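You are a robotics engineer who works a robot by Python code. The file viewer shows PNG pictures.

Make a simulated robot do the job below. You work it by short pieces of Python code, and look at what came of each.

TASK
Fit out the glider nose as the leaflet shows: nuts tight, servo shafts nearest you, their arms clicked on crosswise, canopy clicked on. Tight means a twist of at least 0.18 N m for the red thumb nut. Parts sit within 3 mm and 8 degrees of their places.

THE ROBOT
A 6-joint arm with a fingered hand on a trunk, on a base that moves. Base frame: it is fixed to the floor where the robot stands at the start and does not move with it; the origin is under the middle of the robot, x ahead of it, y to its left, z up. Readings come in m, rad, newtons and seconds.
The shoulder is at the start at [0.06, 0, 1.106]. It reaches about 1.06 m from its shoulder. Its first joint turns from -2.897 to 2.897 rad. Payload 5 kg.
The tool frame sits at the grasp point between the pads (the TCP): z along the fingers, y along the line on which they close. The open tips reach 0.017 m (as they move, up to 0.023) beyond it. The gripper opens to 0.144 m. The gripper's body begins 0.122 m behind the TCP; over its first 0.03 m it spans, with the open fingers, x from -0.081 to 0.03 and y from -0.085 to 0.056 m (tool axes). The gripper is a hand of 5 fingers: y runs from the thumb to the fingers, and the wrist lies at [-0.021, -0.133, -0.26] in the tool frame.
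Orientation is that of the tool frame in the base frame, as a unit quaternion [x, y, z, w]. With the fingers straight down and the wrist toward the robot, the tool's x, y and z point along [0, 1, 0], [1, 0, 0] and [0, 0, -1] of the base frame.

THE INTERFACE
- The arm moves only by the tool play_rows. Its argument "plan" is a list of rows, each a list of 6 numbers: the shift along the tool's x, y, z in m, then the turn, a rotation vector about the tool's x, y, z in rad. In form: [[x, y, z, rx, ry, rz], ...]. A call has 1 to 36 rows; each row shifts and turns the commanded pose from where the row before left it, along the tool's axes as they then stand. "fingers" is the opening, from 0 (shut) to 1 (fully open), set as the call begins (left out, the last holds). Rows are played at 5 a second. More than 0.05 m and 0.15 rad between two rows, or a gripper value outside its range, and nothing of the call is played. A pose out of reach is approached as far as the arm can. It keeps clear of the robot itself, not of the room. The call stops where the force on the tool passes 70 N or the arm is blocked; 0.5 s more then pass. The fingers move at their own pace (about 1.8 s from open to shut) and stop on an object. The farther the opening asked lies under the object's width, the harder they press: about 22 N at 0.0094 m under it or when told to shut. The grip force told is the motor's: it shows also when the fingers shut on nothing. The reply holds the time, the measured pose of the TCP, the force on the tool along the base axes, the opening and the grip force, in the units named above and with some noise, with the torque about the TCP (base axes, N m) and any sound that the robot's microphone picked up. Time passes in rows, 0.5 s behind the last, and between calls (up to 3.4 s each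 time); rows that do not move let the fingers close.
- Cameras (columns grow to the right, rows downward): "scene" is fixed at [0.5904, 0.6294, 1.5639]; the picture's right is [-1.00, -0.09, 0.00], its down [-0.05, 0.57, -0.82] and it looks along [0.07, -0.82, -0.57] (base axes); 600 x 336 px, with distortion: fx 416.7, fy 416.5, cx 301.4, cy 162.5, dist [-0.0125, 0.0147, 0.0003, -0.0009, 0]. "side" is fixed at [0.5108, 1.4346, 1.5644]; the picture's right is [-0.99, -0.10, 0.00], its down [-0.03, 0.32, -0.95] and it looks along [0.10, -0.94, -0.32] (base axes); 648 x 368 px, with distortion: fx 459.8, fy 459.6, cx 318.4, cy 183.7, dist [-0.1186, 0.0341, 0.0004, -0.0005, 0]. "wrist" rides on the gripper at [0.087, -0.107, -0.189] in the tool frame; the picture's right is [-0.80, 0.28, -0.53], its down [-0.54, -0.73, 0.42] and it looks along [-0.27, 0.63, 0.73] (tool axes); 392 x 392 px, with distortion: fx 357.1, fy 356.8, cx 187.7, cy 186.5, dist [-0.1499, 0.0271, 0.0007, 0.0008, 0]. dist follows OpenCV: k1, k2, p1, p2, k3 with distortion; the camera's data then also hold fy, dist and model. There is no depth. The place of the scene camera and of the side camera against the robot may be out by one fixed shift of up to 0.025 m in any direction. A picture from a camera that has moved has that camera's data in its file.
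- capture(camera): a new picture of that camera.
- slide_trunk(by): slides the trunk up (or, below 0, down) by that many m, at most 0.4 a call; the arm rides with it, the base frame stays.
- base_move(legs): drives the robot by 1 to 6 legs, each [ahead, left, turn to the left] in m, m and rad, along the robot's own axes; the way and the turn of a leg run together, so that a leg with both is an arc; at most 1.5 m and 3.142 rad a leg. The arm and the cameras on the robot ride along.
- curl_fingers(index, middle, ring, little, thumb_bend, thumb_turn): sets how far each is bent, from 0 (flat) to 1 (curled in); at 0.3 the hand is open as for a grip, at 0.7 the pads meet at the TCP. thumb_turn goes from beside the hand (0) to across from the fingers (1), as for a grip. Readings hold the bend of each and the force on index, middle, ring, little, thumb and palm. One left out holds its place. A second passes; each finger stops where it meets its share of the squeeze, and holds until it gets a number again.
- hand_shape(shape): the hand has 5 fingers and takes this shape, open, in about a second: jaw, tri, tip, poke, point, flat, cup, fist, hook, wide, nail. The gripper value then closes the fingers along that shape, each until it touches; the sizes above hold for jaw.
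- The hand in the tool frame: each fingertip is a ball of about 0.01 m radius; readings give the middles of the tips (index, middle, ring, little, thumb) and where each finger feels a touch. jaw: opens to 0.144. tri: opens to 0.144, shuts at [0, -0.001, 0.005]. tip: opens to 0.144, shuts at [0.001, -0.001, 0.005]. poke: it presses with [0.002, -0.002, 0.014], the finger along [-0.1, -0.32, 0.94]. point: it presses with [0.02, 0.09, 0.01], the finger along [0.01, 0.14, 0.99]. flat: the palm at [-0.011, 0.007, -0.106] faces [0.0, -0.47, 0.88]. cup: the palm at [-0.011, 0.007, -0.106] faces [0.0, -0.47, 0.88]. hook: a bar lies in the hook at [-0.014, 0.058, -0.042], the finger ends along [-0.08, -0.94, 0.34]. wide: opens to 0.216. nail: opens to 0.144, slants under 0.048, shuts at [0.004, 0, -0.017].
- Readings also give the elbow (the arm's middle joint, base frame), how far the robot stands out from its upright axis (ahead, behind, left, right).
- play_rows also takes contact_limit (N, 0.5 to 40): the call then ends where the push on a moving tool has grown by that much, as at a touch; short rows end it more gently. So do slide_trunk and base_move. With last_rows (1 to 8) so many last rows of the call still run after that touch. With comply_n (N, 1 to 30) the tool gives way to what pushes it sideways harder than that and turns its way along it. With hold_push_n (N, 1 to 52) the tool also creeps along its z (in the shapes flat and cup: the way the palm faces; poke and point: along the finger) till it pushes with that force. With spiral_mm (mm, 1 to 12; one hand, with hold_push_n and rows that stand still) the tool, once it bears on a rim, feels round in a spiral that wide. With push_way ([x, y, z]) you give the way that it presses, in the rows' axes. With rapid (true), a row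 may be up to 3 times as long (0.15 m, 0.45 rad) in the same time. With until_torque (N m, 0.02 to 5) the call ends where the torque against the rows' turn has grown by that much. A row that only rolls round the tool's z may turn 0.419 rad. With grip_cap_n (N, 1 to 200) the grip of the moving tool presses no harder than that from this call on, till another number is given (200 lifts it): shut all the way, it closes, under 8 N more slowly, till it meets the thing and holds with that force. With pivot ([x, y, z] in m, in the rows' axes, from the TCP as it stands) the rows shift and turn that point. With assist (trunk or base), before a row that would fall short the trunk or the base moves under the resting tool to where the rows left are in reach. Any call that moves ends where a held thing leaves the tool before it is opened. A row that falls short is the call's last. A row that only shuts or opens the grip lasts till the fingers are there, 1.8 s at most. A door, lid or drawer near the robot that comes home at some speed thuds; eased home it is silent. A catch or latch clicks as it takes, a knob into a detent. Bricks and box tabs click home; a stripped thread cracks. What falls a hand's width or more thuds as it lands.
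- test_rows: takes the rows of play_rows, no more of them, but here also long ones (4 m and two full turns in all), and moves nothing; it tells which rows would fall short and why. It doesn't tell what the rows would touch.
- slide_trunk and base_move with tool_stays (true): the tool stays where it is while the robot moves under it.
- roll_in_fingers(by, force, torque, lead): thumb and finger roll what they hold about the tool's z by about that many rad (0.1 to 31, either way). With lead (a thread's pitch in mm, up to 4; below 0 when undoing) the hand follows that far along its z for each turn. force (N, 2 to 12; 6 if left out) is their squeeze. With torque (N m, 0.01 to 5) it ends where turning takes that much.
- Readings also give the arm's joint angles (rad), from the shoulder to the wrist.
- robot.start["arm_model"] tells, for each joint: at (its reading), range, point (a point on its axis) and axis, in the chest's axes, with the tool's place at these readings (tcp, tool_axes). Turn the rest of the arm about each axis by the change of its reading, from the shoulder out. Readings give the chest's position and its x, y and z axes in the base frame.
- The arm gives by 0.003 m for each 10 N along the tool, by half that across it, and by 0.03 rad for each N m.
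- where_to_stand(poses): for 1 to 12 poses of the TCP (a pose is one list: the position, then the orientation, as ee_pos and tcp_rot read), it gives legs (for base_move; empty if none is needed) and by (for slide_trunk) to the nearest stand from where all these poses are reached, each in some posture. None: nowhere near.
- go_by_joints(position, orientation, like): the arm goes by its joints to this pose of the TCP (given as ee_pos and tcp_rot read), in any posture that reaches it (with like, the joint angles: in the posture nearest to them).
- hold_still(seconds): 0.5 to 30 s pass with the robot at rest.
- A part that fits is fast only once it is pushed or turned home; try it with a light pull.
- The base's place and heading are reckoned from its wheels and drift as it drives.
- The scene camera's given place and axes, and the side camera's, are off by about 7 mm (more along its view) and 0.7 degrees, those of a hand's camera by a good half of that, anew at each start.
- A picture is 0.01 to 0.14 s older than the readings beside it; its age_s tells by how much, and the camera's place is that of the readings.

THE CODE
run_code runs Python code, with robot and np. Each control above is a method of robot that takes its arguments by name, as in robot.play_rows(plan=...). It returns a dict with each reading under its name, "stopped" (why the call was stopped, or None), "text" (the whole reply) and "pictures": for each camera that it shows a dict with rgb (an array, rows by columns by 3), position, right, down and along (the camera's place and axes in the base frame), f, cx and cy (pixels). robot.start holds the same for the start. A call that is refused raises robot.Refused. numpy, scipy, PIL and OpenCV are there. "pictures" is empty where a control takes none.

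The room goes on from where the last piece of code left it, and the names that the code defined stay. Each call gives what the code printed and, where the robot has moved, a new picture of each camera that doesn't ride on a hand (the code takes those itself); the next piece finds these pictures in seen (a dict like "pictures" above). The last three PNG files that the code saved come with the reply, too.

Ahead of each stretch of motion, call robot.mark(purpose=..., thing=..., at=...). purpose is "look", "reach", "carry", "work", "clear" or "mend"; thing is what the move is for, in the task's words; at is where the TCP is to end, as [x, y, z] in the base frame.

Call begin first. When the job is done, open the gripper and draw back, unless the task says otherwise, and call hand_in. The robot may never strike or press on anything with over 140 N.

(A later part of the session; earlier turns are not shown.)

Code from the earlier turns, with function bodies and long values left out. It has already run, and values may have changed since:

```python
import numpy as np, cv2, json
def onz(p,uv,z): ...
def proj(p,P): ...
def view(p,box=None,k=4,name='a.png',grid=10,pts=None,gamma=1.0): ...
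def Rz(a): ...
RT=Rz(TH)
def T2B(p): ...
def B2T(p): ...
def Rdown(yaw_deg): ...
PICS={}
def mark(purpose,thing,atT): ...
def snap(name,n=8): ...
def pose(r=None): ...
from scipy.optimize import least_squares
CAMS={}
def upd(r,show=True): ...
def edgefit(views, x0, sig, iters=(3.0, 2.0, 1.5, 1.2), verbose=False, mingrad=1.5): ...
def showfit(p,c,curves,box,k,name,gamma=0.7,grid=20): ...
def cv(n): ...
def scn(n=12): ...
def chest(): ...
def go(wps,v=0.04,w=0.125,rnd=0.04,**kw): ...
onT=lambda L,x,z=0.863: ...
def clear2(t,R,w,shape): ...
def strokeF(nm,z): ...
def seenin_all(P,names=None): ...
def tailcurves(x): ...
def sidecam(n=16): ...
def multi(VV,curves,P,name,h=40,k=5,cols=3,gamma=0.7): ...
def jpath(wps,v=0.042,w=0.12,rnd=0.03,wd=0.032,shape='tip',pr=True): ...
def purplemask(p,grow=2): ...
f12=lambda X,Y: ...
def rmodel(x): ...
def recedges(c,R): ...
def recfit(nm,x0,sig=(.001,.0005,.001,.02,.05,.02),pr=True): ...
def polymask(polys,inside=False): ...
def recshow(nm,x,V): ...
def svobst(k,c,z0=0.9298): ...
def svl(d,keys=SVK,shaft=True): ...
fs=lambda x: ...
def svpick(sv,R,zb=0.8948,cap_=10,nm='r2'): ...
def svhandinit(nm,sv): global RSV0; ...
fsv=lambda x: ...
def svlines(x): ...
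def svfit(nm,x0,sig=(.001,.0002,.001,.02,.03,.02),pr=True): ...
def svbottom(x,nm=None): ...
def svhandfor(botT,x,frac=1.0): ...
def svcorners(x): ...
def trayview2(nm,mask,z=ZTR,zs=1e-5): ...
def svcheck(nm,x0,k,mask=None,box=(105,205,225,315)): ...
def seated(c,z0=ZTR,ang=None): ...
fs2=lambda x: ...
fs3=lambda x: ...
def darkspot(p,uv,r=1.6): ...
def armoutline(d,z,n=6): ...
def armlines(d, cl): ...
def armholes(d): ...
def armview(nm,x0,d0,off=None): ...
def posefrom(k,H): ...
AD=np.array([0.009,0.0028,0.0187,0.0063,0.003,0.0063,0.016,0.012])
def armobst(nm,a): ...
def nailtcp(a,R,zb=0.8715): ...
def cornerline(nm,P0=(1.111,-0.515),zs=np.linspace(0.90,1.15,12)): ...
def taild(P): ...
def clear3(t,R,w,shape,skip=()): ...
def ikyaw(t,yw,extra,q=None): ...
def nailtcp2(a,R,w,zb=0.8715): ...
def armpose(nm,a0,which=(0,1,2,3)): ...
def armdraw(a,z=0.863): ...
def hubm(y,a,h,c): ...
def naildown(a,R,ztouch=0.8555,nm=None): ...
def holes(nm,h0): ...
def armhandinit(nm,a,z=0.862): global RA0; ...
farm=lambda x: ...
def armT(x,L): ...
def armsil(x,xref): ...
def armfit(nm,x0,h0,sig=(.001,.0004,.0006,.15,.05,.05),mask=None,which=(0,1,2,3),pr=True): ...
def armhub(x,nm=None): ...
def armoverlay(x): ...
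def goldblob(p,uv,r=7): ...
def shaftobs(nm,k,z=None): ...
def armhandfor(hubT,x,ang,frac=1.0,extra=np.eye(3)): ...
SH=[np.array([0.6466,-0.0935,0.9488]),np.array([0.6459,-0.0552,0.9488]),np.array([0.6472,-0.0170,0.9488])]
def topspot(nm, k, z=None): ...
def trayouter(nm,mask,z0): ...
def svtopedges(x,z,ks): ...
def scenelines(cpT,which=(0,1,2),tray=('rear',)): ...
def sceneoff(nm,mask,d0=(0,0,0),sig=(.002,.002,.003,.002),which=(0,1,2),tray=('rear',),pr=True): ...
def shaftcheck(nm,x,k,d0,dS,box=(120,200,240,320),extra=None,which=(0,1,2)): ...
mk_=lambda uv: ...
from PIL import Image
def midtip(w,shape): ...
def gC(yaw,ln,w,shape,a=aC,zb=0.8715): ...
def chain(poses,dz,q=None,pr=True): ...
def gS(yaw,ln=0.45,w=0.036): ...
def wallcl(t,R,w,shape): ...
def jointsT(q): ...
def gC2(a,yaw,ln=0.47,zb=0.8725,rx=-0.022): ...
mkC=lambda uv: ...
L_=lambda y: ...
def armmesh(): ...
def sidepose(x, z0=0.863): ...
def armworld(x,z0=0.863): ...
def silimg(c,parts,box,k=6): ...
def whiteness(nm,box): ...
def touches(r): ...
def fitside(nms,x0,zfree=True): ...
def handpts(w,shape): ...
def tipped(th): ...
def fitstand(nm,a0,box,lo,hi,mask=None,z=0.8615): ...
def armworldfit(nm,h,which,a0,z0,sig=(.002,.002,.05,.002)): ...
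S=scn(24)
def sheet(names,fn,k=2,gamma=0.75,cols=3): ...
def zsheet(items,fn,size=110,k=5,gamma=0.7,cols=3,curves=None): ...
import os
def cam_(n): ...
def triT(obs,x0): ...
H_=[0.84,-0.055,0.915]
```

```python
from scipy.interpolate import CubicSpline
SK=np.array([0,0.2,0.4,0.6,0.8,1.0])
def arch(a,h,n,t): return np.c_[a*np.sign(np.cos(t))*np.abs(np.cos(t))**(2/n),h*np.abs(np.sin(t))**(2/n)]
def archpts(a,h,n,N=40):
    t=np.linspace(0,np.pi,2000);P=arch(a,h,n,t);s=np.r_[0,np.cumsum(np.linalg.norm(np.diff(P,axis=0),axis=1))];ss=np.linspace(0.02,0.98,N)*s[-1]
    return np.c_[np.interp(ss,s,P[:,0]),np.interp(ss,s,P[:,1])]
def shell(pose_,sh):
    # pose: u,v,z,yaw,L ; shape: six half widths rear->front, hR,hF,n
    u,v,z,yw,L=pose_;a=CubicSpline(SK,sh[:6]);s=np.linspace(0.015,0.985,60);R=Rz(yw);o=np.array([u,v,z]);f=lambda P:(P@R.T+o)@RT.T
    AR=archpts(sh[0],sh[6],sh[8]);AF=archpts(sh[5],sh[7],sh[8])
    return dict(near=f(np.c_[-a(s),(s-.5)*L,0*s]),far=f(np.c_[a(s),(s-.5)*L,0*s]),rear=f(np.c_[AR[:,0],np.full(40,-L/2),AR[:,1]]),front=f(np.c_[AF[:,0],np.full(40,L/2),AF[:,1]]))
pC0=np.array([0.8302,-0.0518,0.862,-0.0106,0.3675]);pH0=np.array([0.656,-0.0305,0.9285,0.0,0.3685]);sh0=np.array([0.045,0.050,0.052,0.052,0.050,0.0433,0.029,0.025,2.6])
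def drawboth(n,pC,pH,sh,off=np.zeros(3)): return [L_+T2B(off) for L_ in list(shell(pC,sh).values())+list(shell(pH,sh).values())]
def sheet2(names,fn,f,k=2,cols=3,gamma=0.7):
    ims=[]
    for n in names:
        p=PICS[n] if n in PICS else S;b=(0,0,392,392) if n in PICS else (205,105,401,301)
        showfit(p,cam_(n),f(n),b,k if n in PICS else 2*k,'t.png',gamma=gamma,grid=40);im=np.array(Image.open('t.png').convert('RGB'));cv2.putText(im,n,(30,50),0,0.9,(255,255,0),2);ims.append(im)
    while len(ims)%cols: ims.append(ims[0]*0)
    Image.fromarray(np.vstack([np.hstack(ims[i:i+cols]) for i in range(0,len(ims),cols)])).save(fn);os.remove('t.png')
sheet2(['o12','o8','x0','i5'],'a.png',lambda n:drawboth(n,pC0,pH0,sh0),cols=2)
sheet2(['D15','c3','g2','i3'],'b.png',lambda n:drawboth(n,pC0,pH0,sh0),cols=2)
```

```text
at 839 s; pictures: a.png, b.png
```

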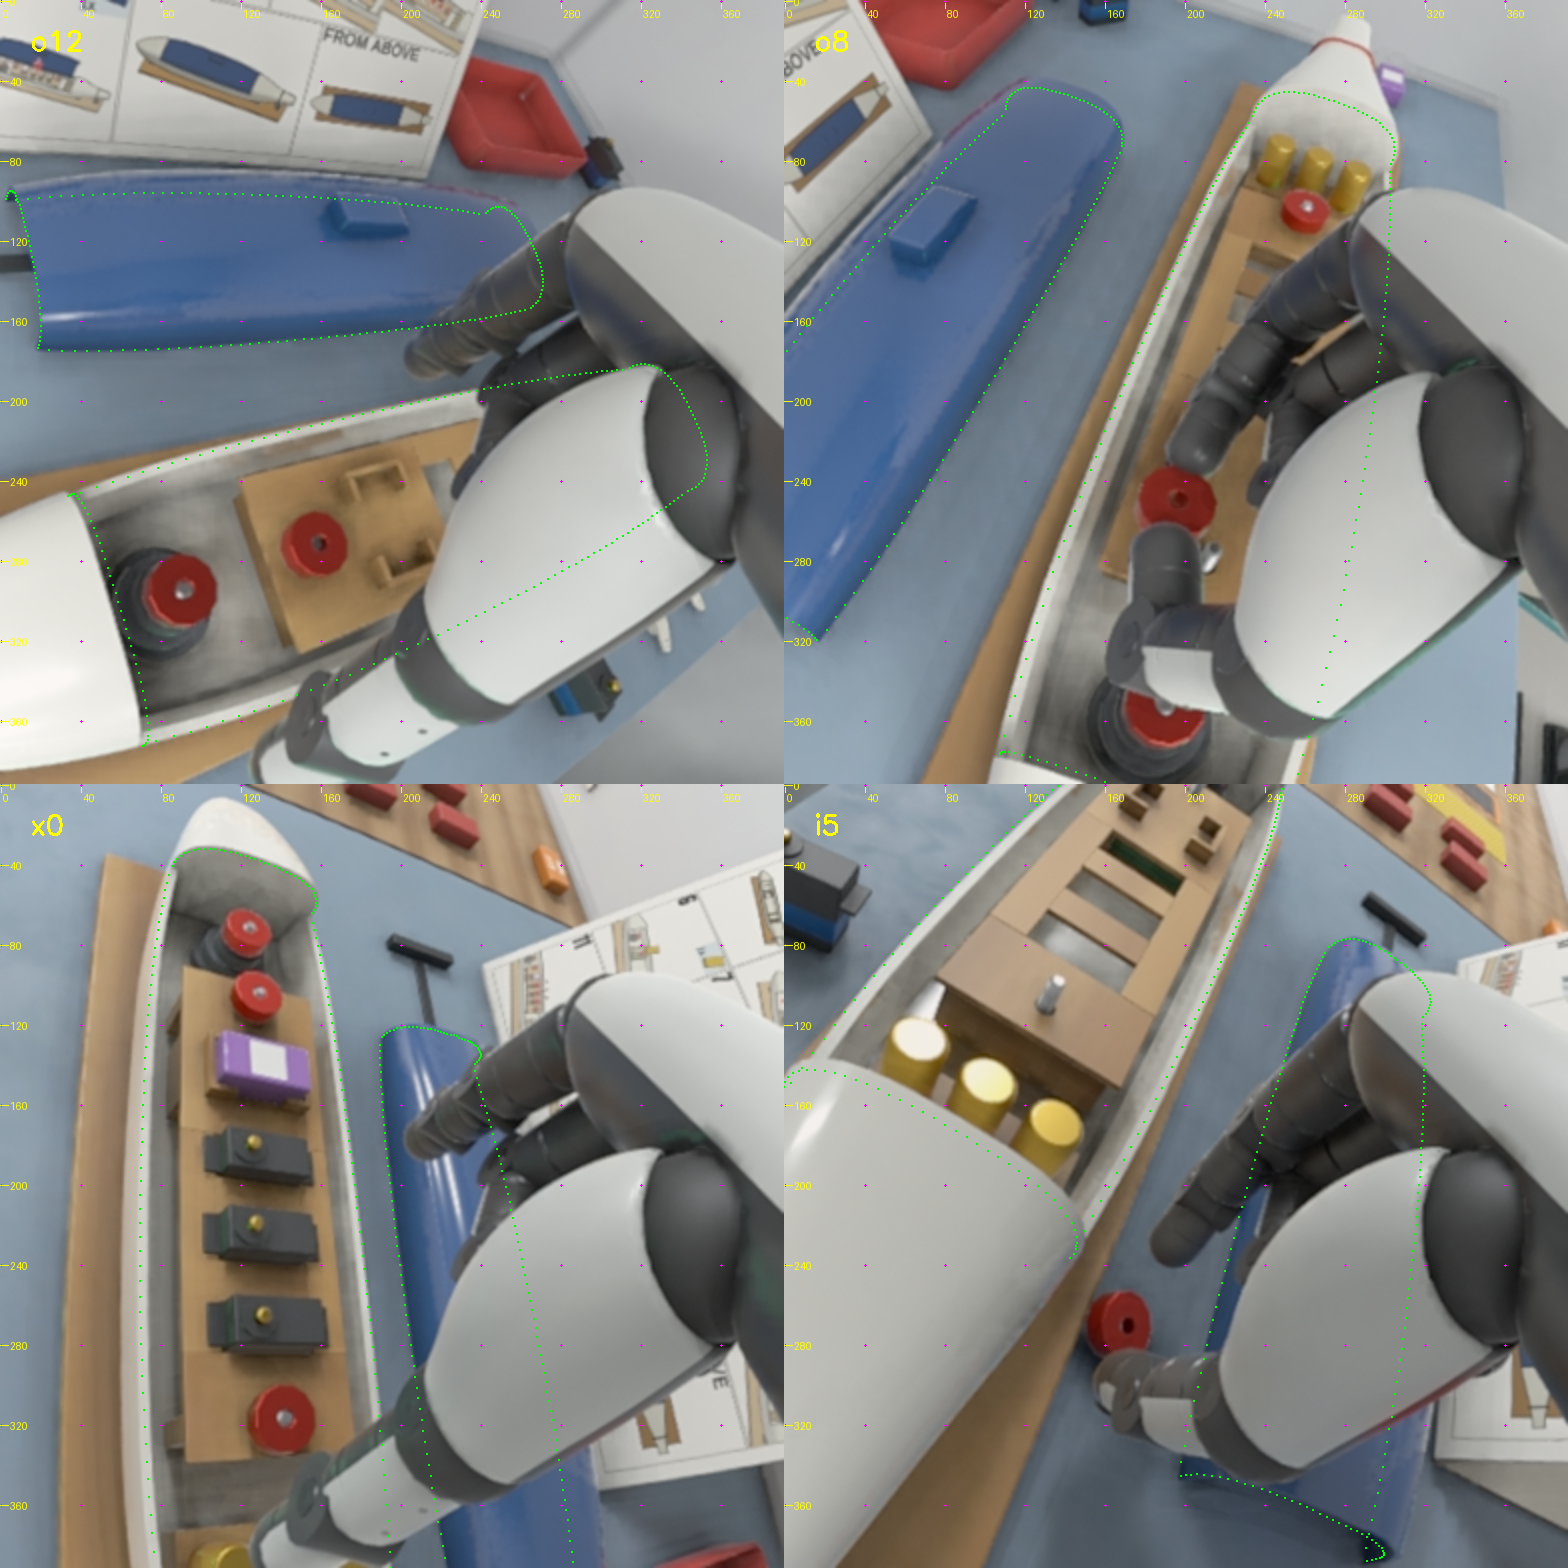

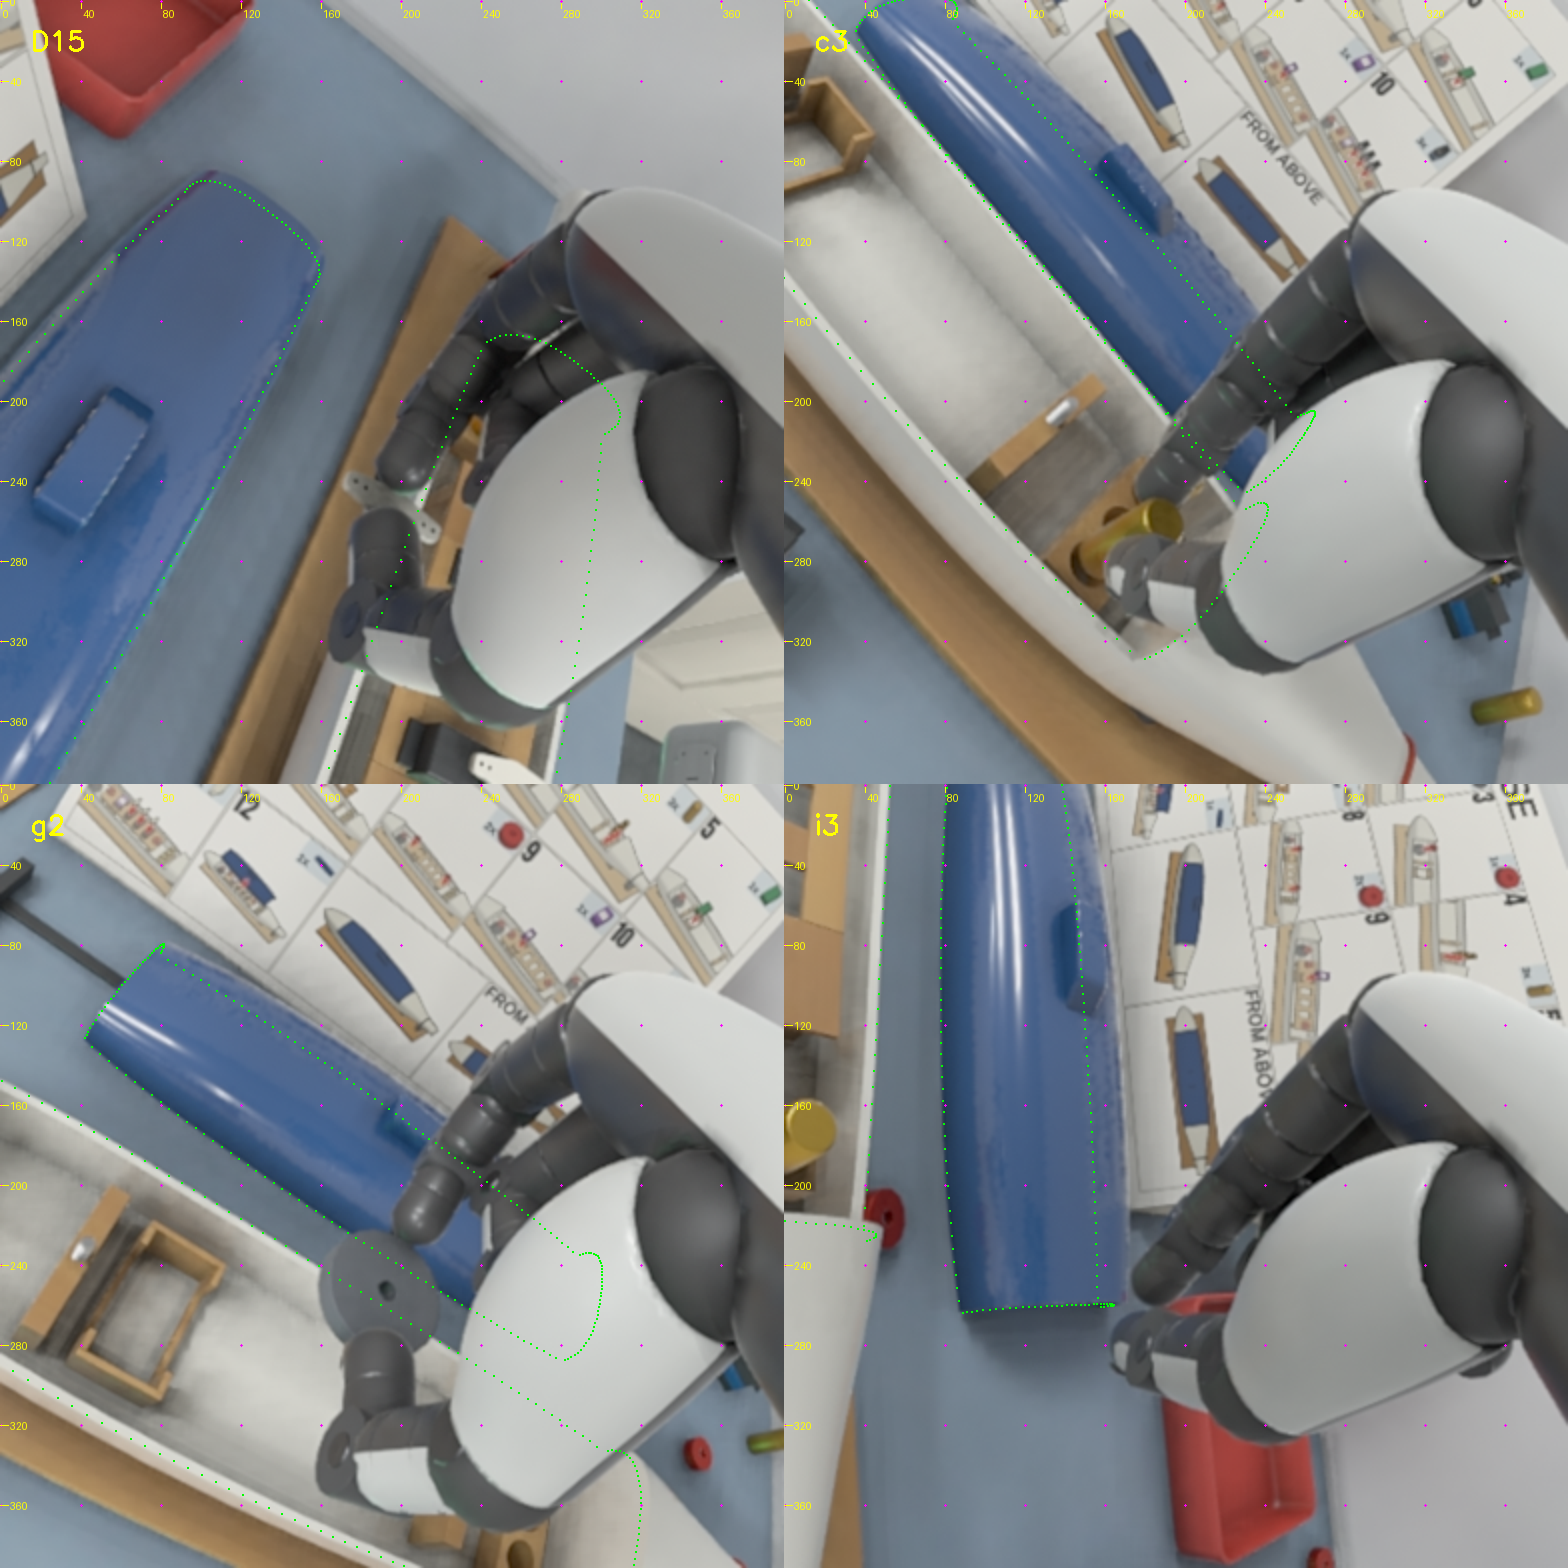

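```python
HU=[(283,85),(392,85),(392,392),(120,392),(148,300),(152,215),(185,175),(240,130)]
mU=polymask([HU])
VW={'o12':(['near','front'],['far','near','front']),'o8':(['near','rear'],['rear','front']),'x0':(['near','front'],['far','front']),'i5':(['near','front','rear'],['rear','far']),
    'D15':(['rear','near'],[]),'g2':(['near','front'],['far']),'i3':(['near','rear'],['far','rear']),'e4':(['near','front'],['far','front']),'D1':(['rear','near'],[]),'C6':([],['rear']),'B9':([],['rear']),'i7':([],['front','far']),'t2':([],['front','far']),'c3':([],['far']),'b7':(['near'],['far'])}
def vmask(n):
    if n=='o8': return polymask([[(283,90),(392,90),(392,392),(150,392),(165,230),(225,160)]])
    if n=='i5': return polymask([[(283,90),(392,90),(392,330),(250,352),(150,320),(180,215),(235,150)]])
    if n=='i3': return polymask([[(283,90),(392,90),(392,330),(250,352),(160,320),(170,235),(235,150)]])
    if n=='D15': return polymask([[(283,90),(392,90),(392,392),(160,392),(165,230),(225,160)]])
    if n=='C6': return polymask([[(283,90),(392,90),(392,392),(160,392),(160,300),(185,215),(225,160)]])
    return mU
names=list(VW);
def unpack(x): 
    pC=x[0:5];pH=x[5:10];a=x[10:16];return pC,pH,np.r_[a,x[16:18],x[20]],np.r_[a+x[21],x[18:20],x[20]]
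def mk(n,i):
    def m(x):
        pC,pH,sC,sH=unpack(x);o=T2B(x[22+3*i:25+3*i]);A=shell(pC,sC);B=shell(pH,sH)
        return [A[k]+o for k in VW[n][0]]+[B[k]+o for k in VW[n][1]]
    return m
x0=np.r_[pC0,pH0,sh0[:6],0.033,0.025,0.029,0.025,2.6,0,np.zeros(3*len(names))]
sg=np.r_[[.003,.003,.002,.01,.005]*2,[.003]*6,[.005]*4,0.5,0.0005,np.full(3*len(names),0.001)]
_ap={}
def archpts(a,h,n,N=40):
    k=round(float(n),7)
    if k not in _ap:
        t=np.linspace(0,np.pi,1500);P=arch(0.045,0.028,n,t);s=np.r_[0,np.cumsum(np.linalg.norm(np.diff(P,axis=0),axis=1))];ss=np.linspace(0.02,0.98,N)*s[-1]
        _ap[k]=np.c_[np.interp(ss,s,P[:,0])/0.045,np.interp(ss,s,P[:,1])/0.028]
    return _ap[k]*[a,h]
import time;t_=time.time()
xJ,tgJ=edgefit([(PICS[n],cv(n),mk(n,i),vmask(n)) for i,n in enumerate(names)],x0,sg,iters=(4.,2.,1.2))
pC,pH,sC,sH=unpack(xJ);print(time.time()-t_);print(pC,pH,sC,sH,sep='\n');print({n:(xJ[22+3*i:25+3*i]*1000).round(1).tolist() for i,n in enumerate(names)})
def dr(n):
    o=T2B(xJ[22+3*names.index(n):25+3*names.index(n)]) if n in names else 0
    return [L_+o for L_ in list(shell(pC,sC).values())+list(shell(pH,sH).values())]
sheet2(['o12','o8','x0','i5'],'a.png',dr,cols=2)
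sheet2(['D15','e4','S','i3'],'b.png',dr,cols=2)
```

```text
115.09977984428406
[ 0.8297 -0.0517  0.8628 -0.01    0.3691]
[ 0.6562 -0.0289  0.9265 -0.0034  0.3703]
[0.0452 0.0506 0.0518 0.0515 0.0499 0.0428 0.0364 0.0265 2.6   ]
[0.0465 0.0519 0.053  0.0528 0.0512 0.044  0.0369 0.0268 2.6   ]
{'o12': [0.0, -0.2, -0.6], 'o8': [-0.4, -0.5, -0.1], 'x0': [0.4, 0.2, 0.3], 'i5': [0.6, -0.8, -0.2], 'D15': [-0.1, 0.4, 0.3], 'g2': [-0.0, -0.8, -0.4], 'i3': [-0.6, 0.6, 0.1], 'e4': [-0.3, 0.3, 0.2], 'D1': [-0.1, 0.6, 0.4], 'C6': [0.6, 0.1, -0.3], 'B9': [0.7, 0.0, 0.9], 'i7': [-0.8, 0.1, -0.9], 't2': [-0.2, 0.2, -0.2], 'c3': [0.2, 0.1, 0.3], 'b7': [0.1, -0.2, -0.1]}
at 839 s; pictures: a.png, b.png
```

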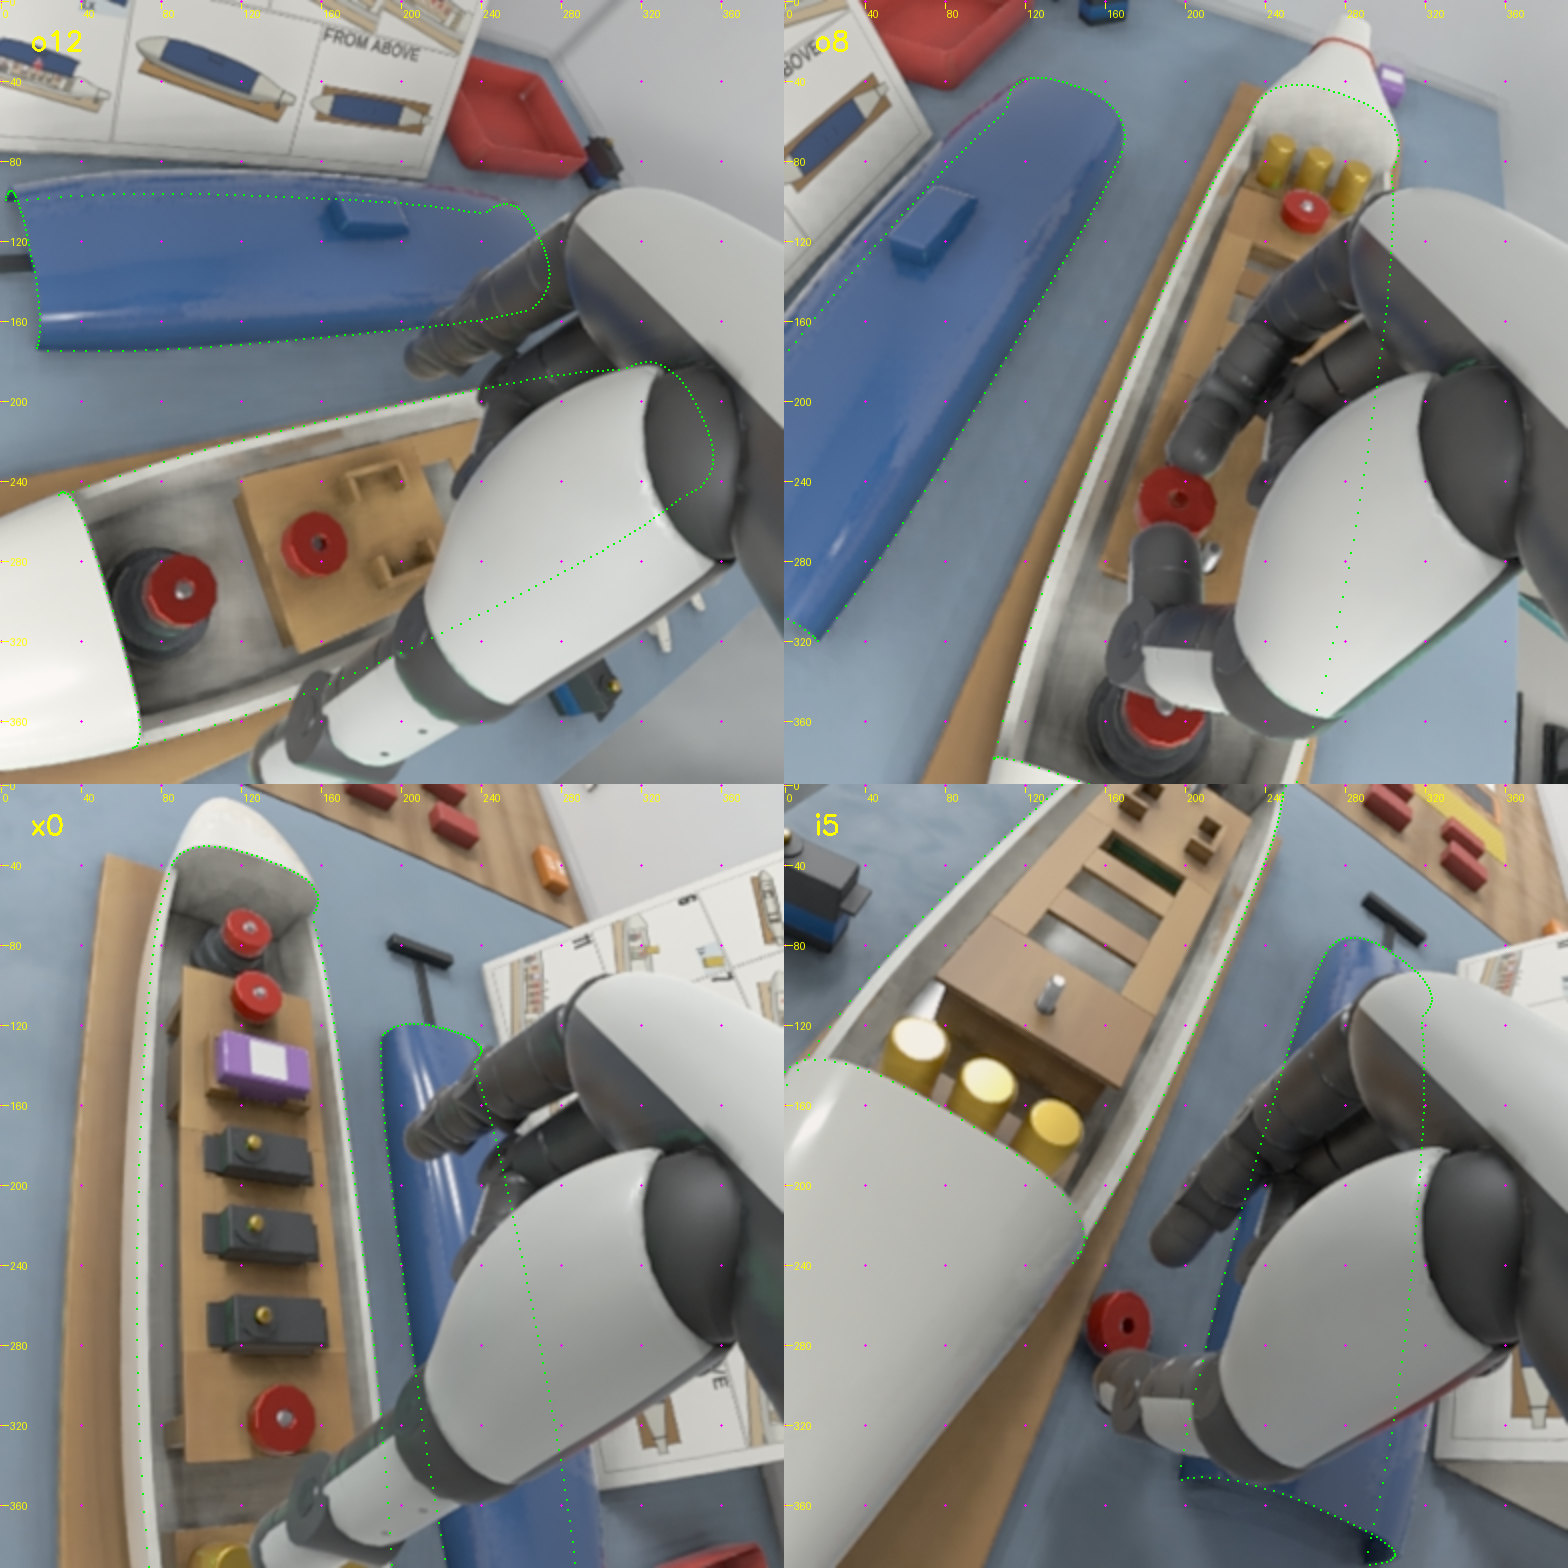

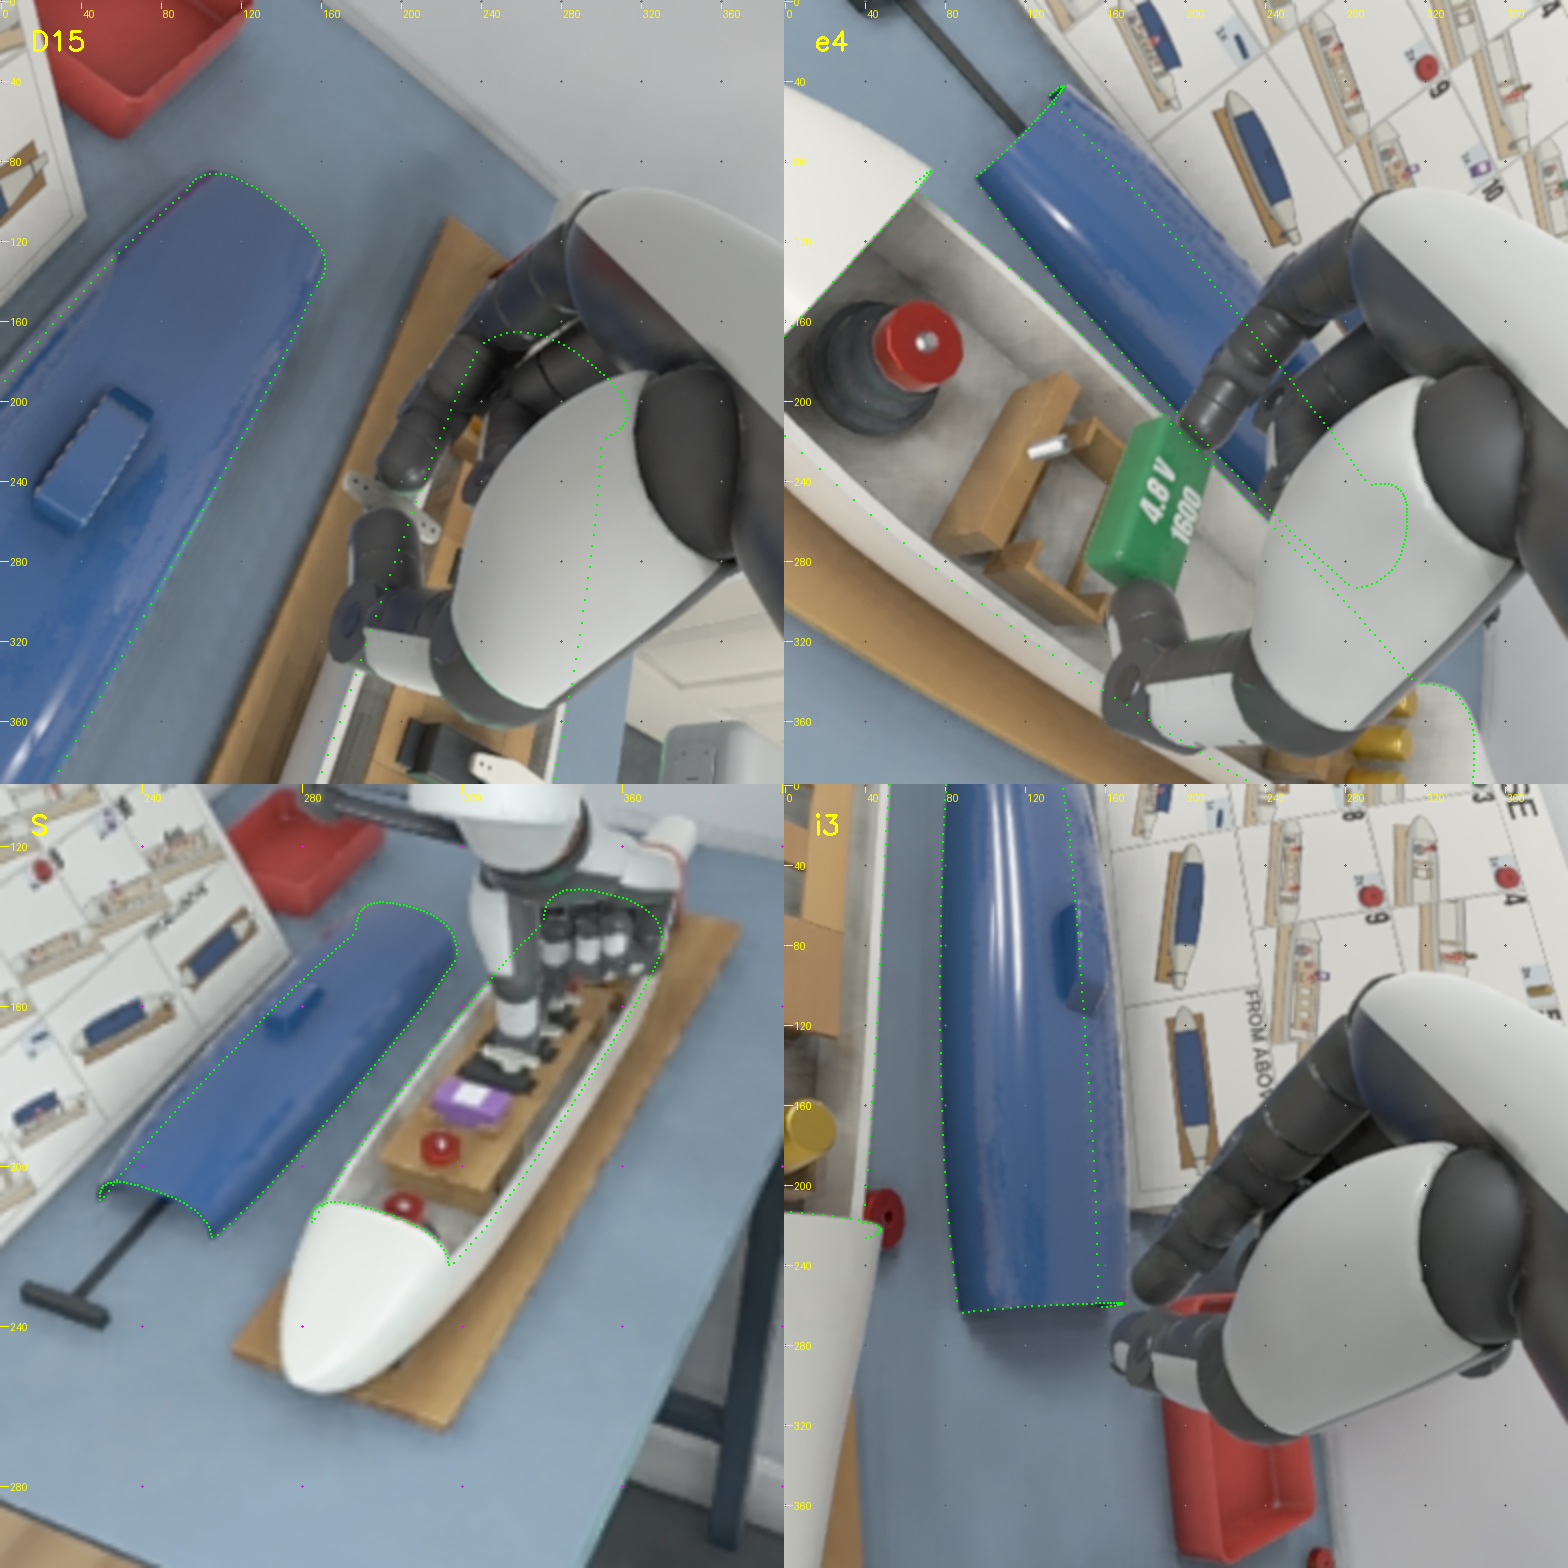

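```python
c0,C0=chest()
hC=np.array([0.8300,-0.0535]);R0_=Rdown(np.degrees(pC[3]));R1_=Rdown(np.degrees(pH[3]))
tG=np.array([hC[0],hC[1]+0.002,0.9235]);sft=pH[:3]-pC[:3];print(sft)
qs=chain([('turn',[0.67,-0.055,1.0],Rdown(-45)),('shape',[0.69,-0.05,1.02],R0_),('hover',tG+[0,0,0.04],R0_),('grasp',tG,R0_),('up',tG+[-0.01,0,0.11],R0_),('over',tG+sft+[0,0,0.046],R1_),('seat',tG+sft,R1_),('seat-',tG+sft-[0,0,0.008],R1_)],0)
p0=B2T(pose()[0])
wps=[(p0+[0.002,0,0.025],None),([0.675,-0.053,1.0],Rdown(-55)),([0.69,-0.05,1.015],R0_)]
jpath(wps,v=0.03,w=0.125,rnd=0.02,wd=0.0,shape='nail')
print(clear2([0.69,-0.05,1.015],R0_,0.144,'tip')[:3],clear2(tG,R0_,0.04,'tip')[:4])
```

```text
[-0.1735  0.0228  0.0637]
   turn [-0.23 -0.27  2.22 -0.98  1.09  1.07] True 0.108
   shape [ 0.05 -0.32  2.22 -0.13  0.69 -0.26] True 0.066
   hover [ 0.04  0.13  1.91 -0.09  0.53 -0.2 ] True 0.062
   grasp [ 0.04  0.17  1.96 -0.05  0.42 -0.18] True 0.05
   up [ 0.04  0.04  1.83 -0.15  0.72 -0.24] True 0.08
   over [-0.01 -0.43  2.27 -0.21  0.76 -0.18] True 0.066
   seat [-0.01 -0.4   2.36 -0.17  0.62 -0.14] True 0.056
   seat- [-0.01 -0.39  2.37 -0.16  0.59 -0.13] True 0.054
[ 0.6453 -0.0537  0.9607] -89 [-0.31 -0.02  2.08 -1.09  1.6   1.61] 0.04 [(14, 'A1', 'idx1'), (17, 'S1s', 'idx1')]
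[ 0.65   -0.0536  0.9743] -84 [-0.31 -0.05  2.08 -1.1   1.58  1.54] 0.07 [(27, 'A1', 'idx1'), (31, 'S1s', 'idx1')]
[ 0.6559 -0.0534  0.9803] -77 [-0.31 -0.09  2.1  -1.1   1.51  1.47] 0.07 [(33, 'A1', 'idx1'), (38, 'S1s', 'idx1')]
[ 0.6618 -0.0533  0.9864] -71 [-0.3  -0.12  2.12 -1.1   1.43  1.4 ] 0.08 [(40, 'A1', 'idx1'), (45, 'A0', 'idx1')]
[ 0.6676 -0.0532  0.9924] -64 [-0.29 -0.15  2.14 -1.09  1.35  1.32] 0.08 [(46, 'A1', 'idx1'), (51, 'A2', 'th1')]
[ 0.6733 -0.053   0.9983] -57 [-0.27 -0.19  2.16 -1.06  1.26  1.23] 0.09 [(53, 'A1', 'idx1'), (56, 'A2', 'th1')]
[ 0.6765 -0.0527  1.0015] -50 [-0.25 -0.22  2.18 -1.02  1.16  1.14] 0.1 [(57, 'A1', 'th1'), (60, 'A2', 'th1')]
[ 0.6784 -0.0523  1.0034] -43 [-0.22 -0.25  2.2  -0.96  1.06  1.03] 0.11 [(59, 'A1', 'th1'), (62, 'A2', 'th1')]
[ 0.6803 -0.0519  1.0053] -36 [-0.18 -0.28  2.22 -0.89  0.96  0.9 ] 0.13 [(61, 'A1', 'th1'), (64, 'A2', 'th1')]
[ 0.6822 -0.0516  1.0072] -29 [-0.14 -0.3   2.24 -0.79  0.87  0.75] 0.16 [(63, 'A1', 'th1'), (66, 'A2', 'th1')]
[ 0.6841 -0.0512  1.0091] -22 [-0.1  -0.32  2.24 -0.66  0.79  0.55] 0.19 [(65, 'A1', 'th1'), (68, 'A2', 'th1')]
[ 0.686  -0.0508  1.011 ] -15 [-0.05 -0.33  2.25 -0.51  0.72  0.32] 0.23 [(67, 'A1', 'th1'), (70, 'A2', 'th1')]
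[ 0.6879 -0.0504  1.0129] -8 [ 0.   -0.33  2.24 -0.33  0.69  0.06] 0.26 [(69, 'A1', 'th1'), (72, 'A2', 'th1')]
[ 0.6893 -0.0501  1.0143] -3 [ 0.04 -0.32  2.23 -0.19  0.68 -0.15] 0.21 [(71, 'A1', 'th1'), (74, 'A2', 'th1')]
[ 0.69  -0.05   1.015] -1 [ 0.05 -0.31  2.23 -0.12  0.68 -0.25] 0.1 [(72, 'A1', 'th1'), (75, 'A2', 'th1')]
max dq 0.26 min q2 -0.33 [(14, 'A1', 'idx1'), (17, 'S1s', 'idx1'), (20, 'A2', 'th1'), (22, 'A0', 'idx1'), (24, 'S1', 'idx1')] (True, 'every row is in reach\n')
[(51, 'A1', 'th1'), (57, 'A2', 'th1'), (61, 'S1s', 'th1')] [(3, 'canopy', 'idx1'), (22, 'canopy2', 'th1'), (59, 'leaflet', 'idx1'), (67, 'rimF', 'th1')]
at 839 s; pictures: scene, side
```

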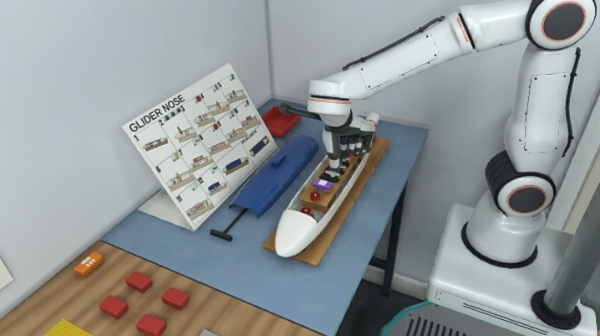

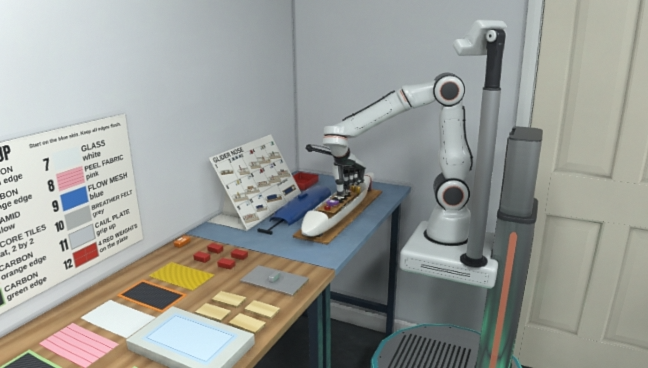

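```python
mark('clear','servo arm',[0.69,-0.05,1.015])
r=go(wps,v=0.03,w=0.125,rnd=0.02);snap('E0',16)
r=upd(robot.hand_shape(shape='tri'));print(r['fingertips'])
snap('E1',12)
view(PICS['E0'],None,3,'a.png',grid=40,gamma=0.75)
S=scn(24);view(S,(270,120,380,260),8,'b.png',grid=10,gamma=0.8)
```

```text
t842.6 T [ 0.6912 -0.0502  1.0145] yaw -0.4 z [0.005 0.   ] F [-0.7  0.9  0.8] Tq [0.02 0.01 0.01] w 0.0 gf 5.4 ff [0.1, 0.0, 0.1, 0.0, 0.0, 0.0] 
t843.5 T [ 0.6905 -0.0501  1.0134] yaw -0.4 z [ 0.005 -0.   ] F [-0.1 -0.3 -0.3] Tq [-0.02 -0.01  0.  ] w 0.1382 gf 0.2 ff [0.1, 0.0, 0.0, 0.0, 0.0, 0.0] 
[[0.0113, 0.0768, 0.0056], [-0.0132, 0.0772, 0.0061], [-0.0355, -0.0078, -0.0841], [-0.0523, -0.0112, -0.0915], [0.0008, -0.081, 0.0027]]
at 843 s; pictures: scene, side, a.png, b.png
```

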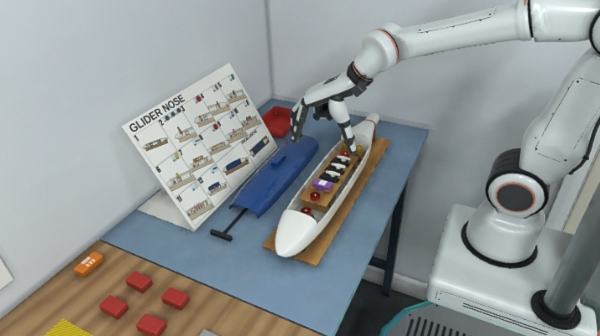

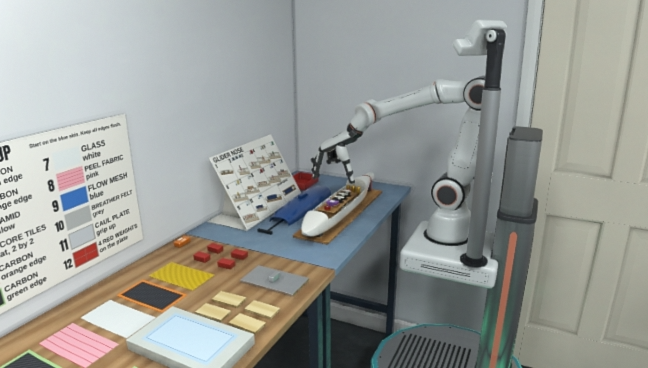

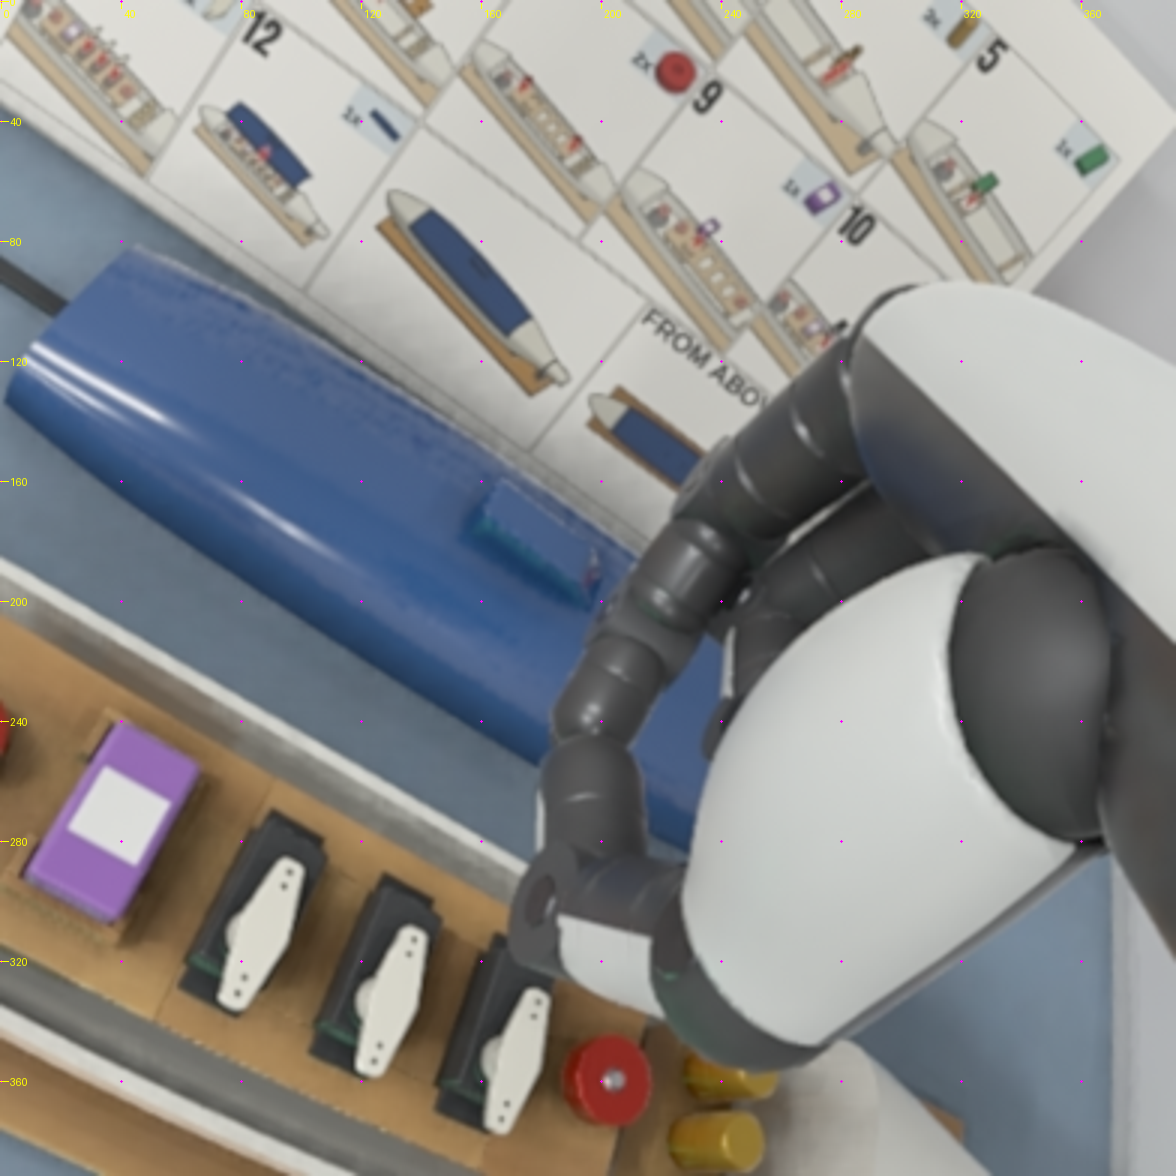

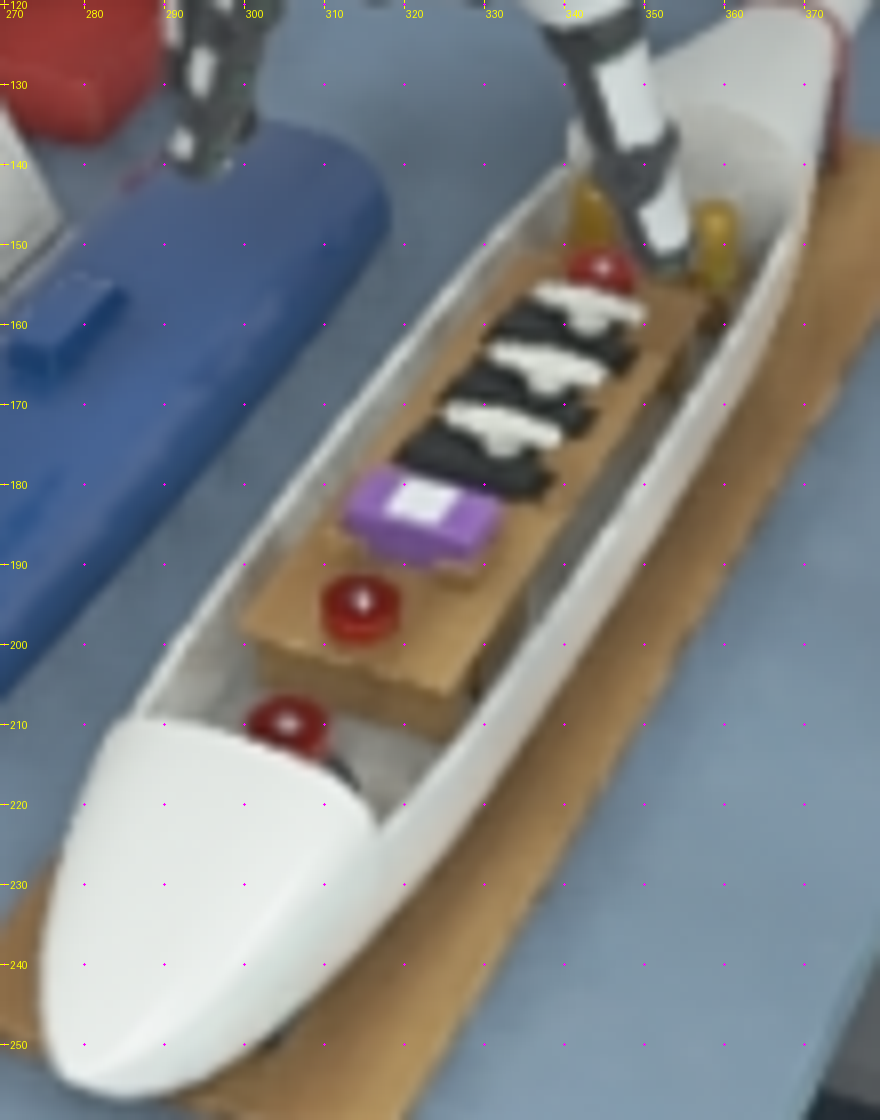

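```python
c=cv('E0');HS={2:[[96.3,290.4],[94.6,295.6],[81,326.3],[78.7,330.8]],1:[[137.5,313],[135.9,318.2],[125.8,349],[124.2,353.6]],0:[[178.3,334.3],[177,339.3],[168.5,369.5],[167,374]]}
AW={}
for k,h in HS.items():
    h=holes('E0',np.array(h));o=(0,1,2,3)
    s=least_squares(lambda x:(proj(c,onT(armholes(AD),x[:3],x[3]))-h).ravel()/0.12,[SH[k][0],SH[k][1],0,0.944],x_scale=[.001,.001,.01,.001]);AW[k]=s.x
    s2=least_squares(lambda x:(proj(c,onT(armholes(AD),x,0.9445))-h).ravel()/0.12,[SH[k][0],SH[k][1],0],x_scale=[.001,.001,.01])
    print(k,s.x,'ang %.1f'%np.degrees(s.x[2]),np.abs(s.fun).max().round(1),'| fixed z',s2.x[:2],'shaft',SH[k][:2])
out=[]
for n,b in (('E0',(0,0,90,70)),('g2',(15,0,105,70)),('l1',(0,100,90,200)),('x0',(235,85,300,145))):
    im=(np.clip(PICS[n]['rgbf'][b[1]:b[3],b[0]:b[2]]/255,0,1)**1.6*255).astype(np.uint8);im=cv2.resize(im,None,fx=8,fy=8,interpolation=cv2.INTER_LANCZOS4);o=np.zeros((800,720,3),np.uint8);o[:im.shape[0],:im.shape[1]]=im;out.append(o)
Image.fromarray(np.vstack([np.hstack(out[:2]),np.hstack(out[2:])])).save('a.png')
```

```text
2 [ 0.6474 -0.0165  0.025   0.9439] ang 1.4 1.0 | fixed z [ 0.6472 -0.0164] shaft [ 0.6472 -0.017 ]
1 [ 0.6471 -0.0543  0.0502  0.9436] ang 2.9 0.7 | fixed z [ 0.6469 -0.0539] shaft [ 0.6459 -0.0552]
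0 [ 0.6473 -0.093  -0.008   0.9441] ang -0.5 0.9 | fixed z [ 0.6472 -0.0928] shaft [ 0.6466 -0.0935]
at 843 s; pictures: a.png
```

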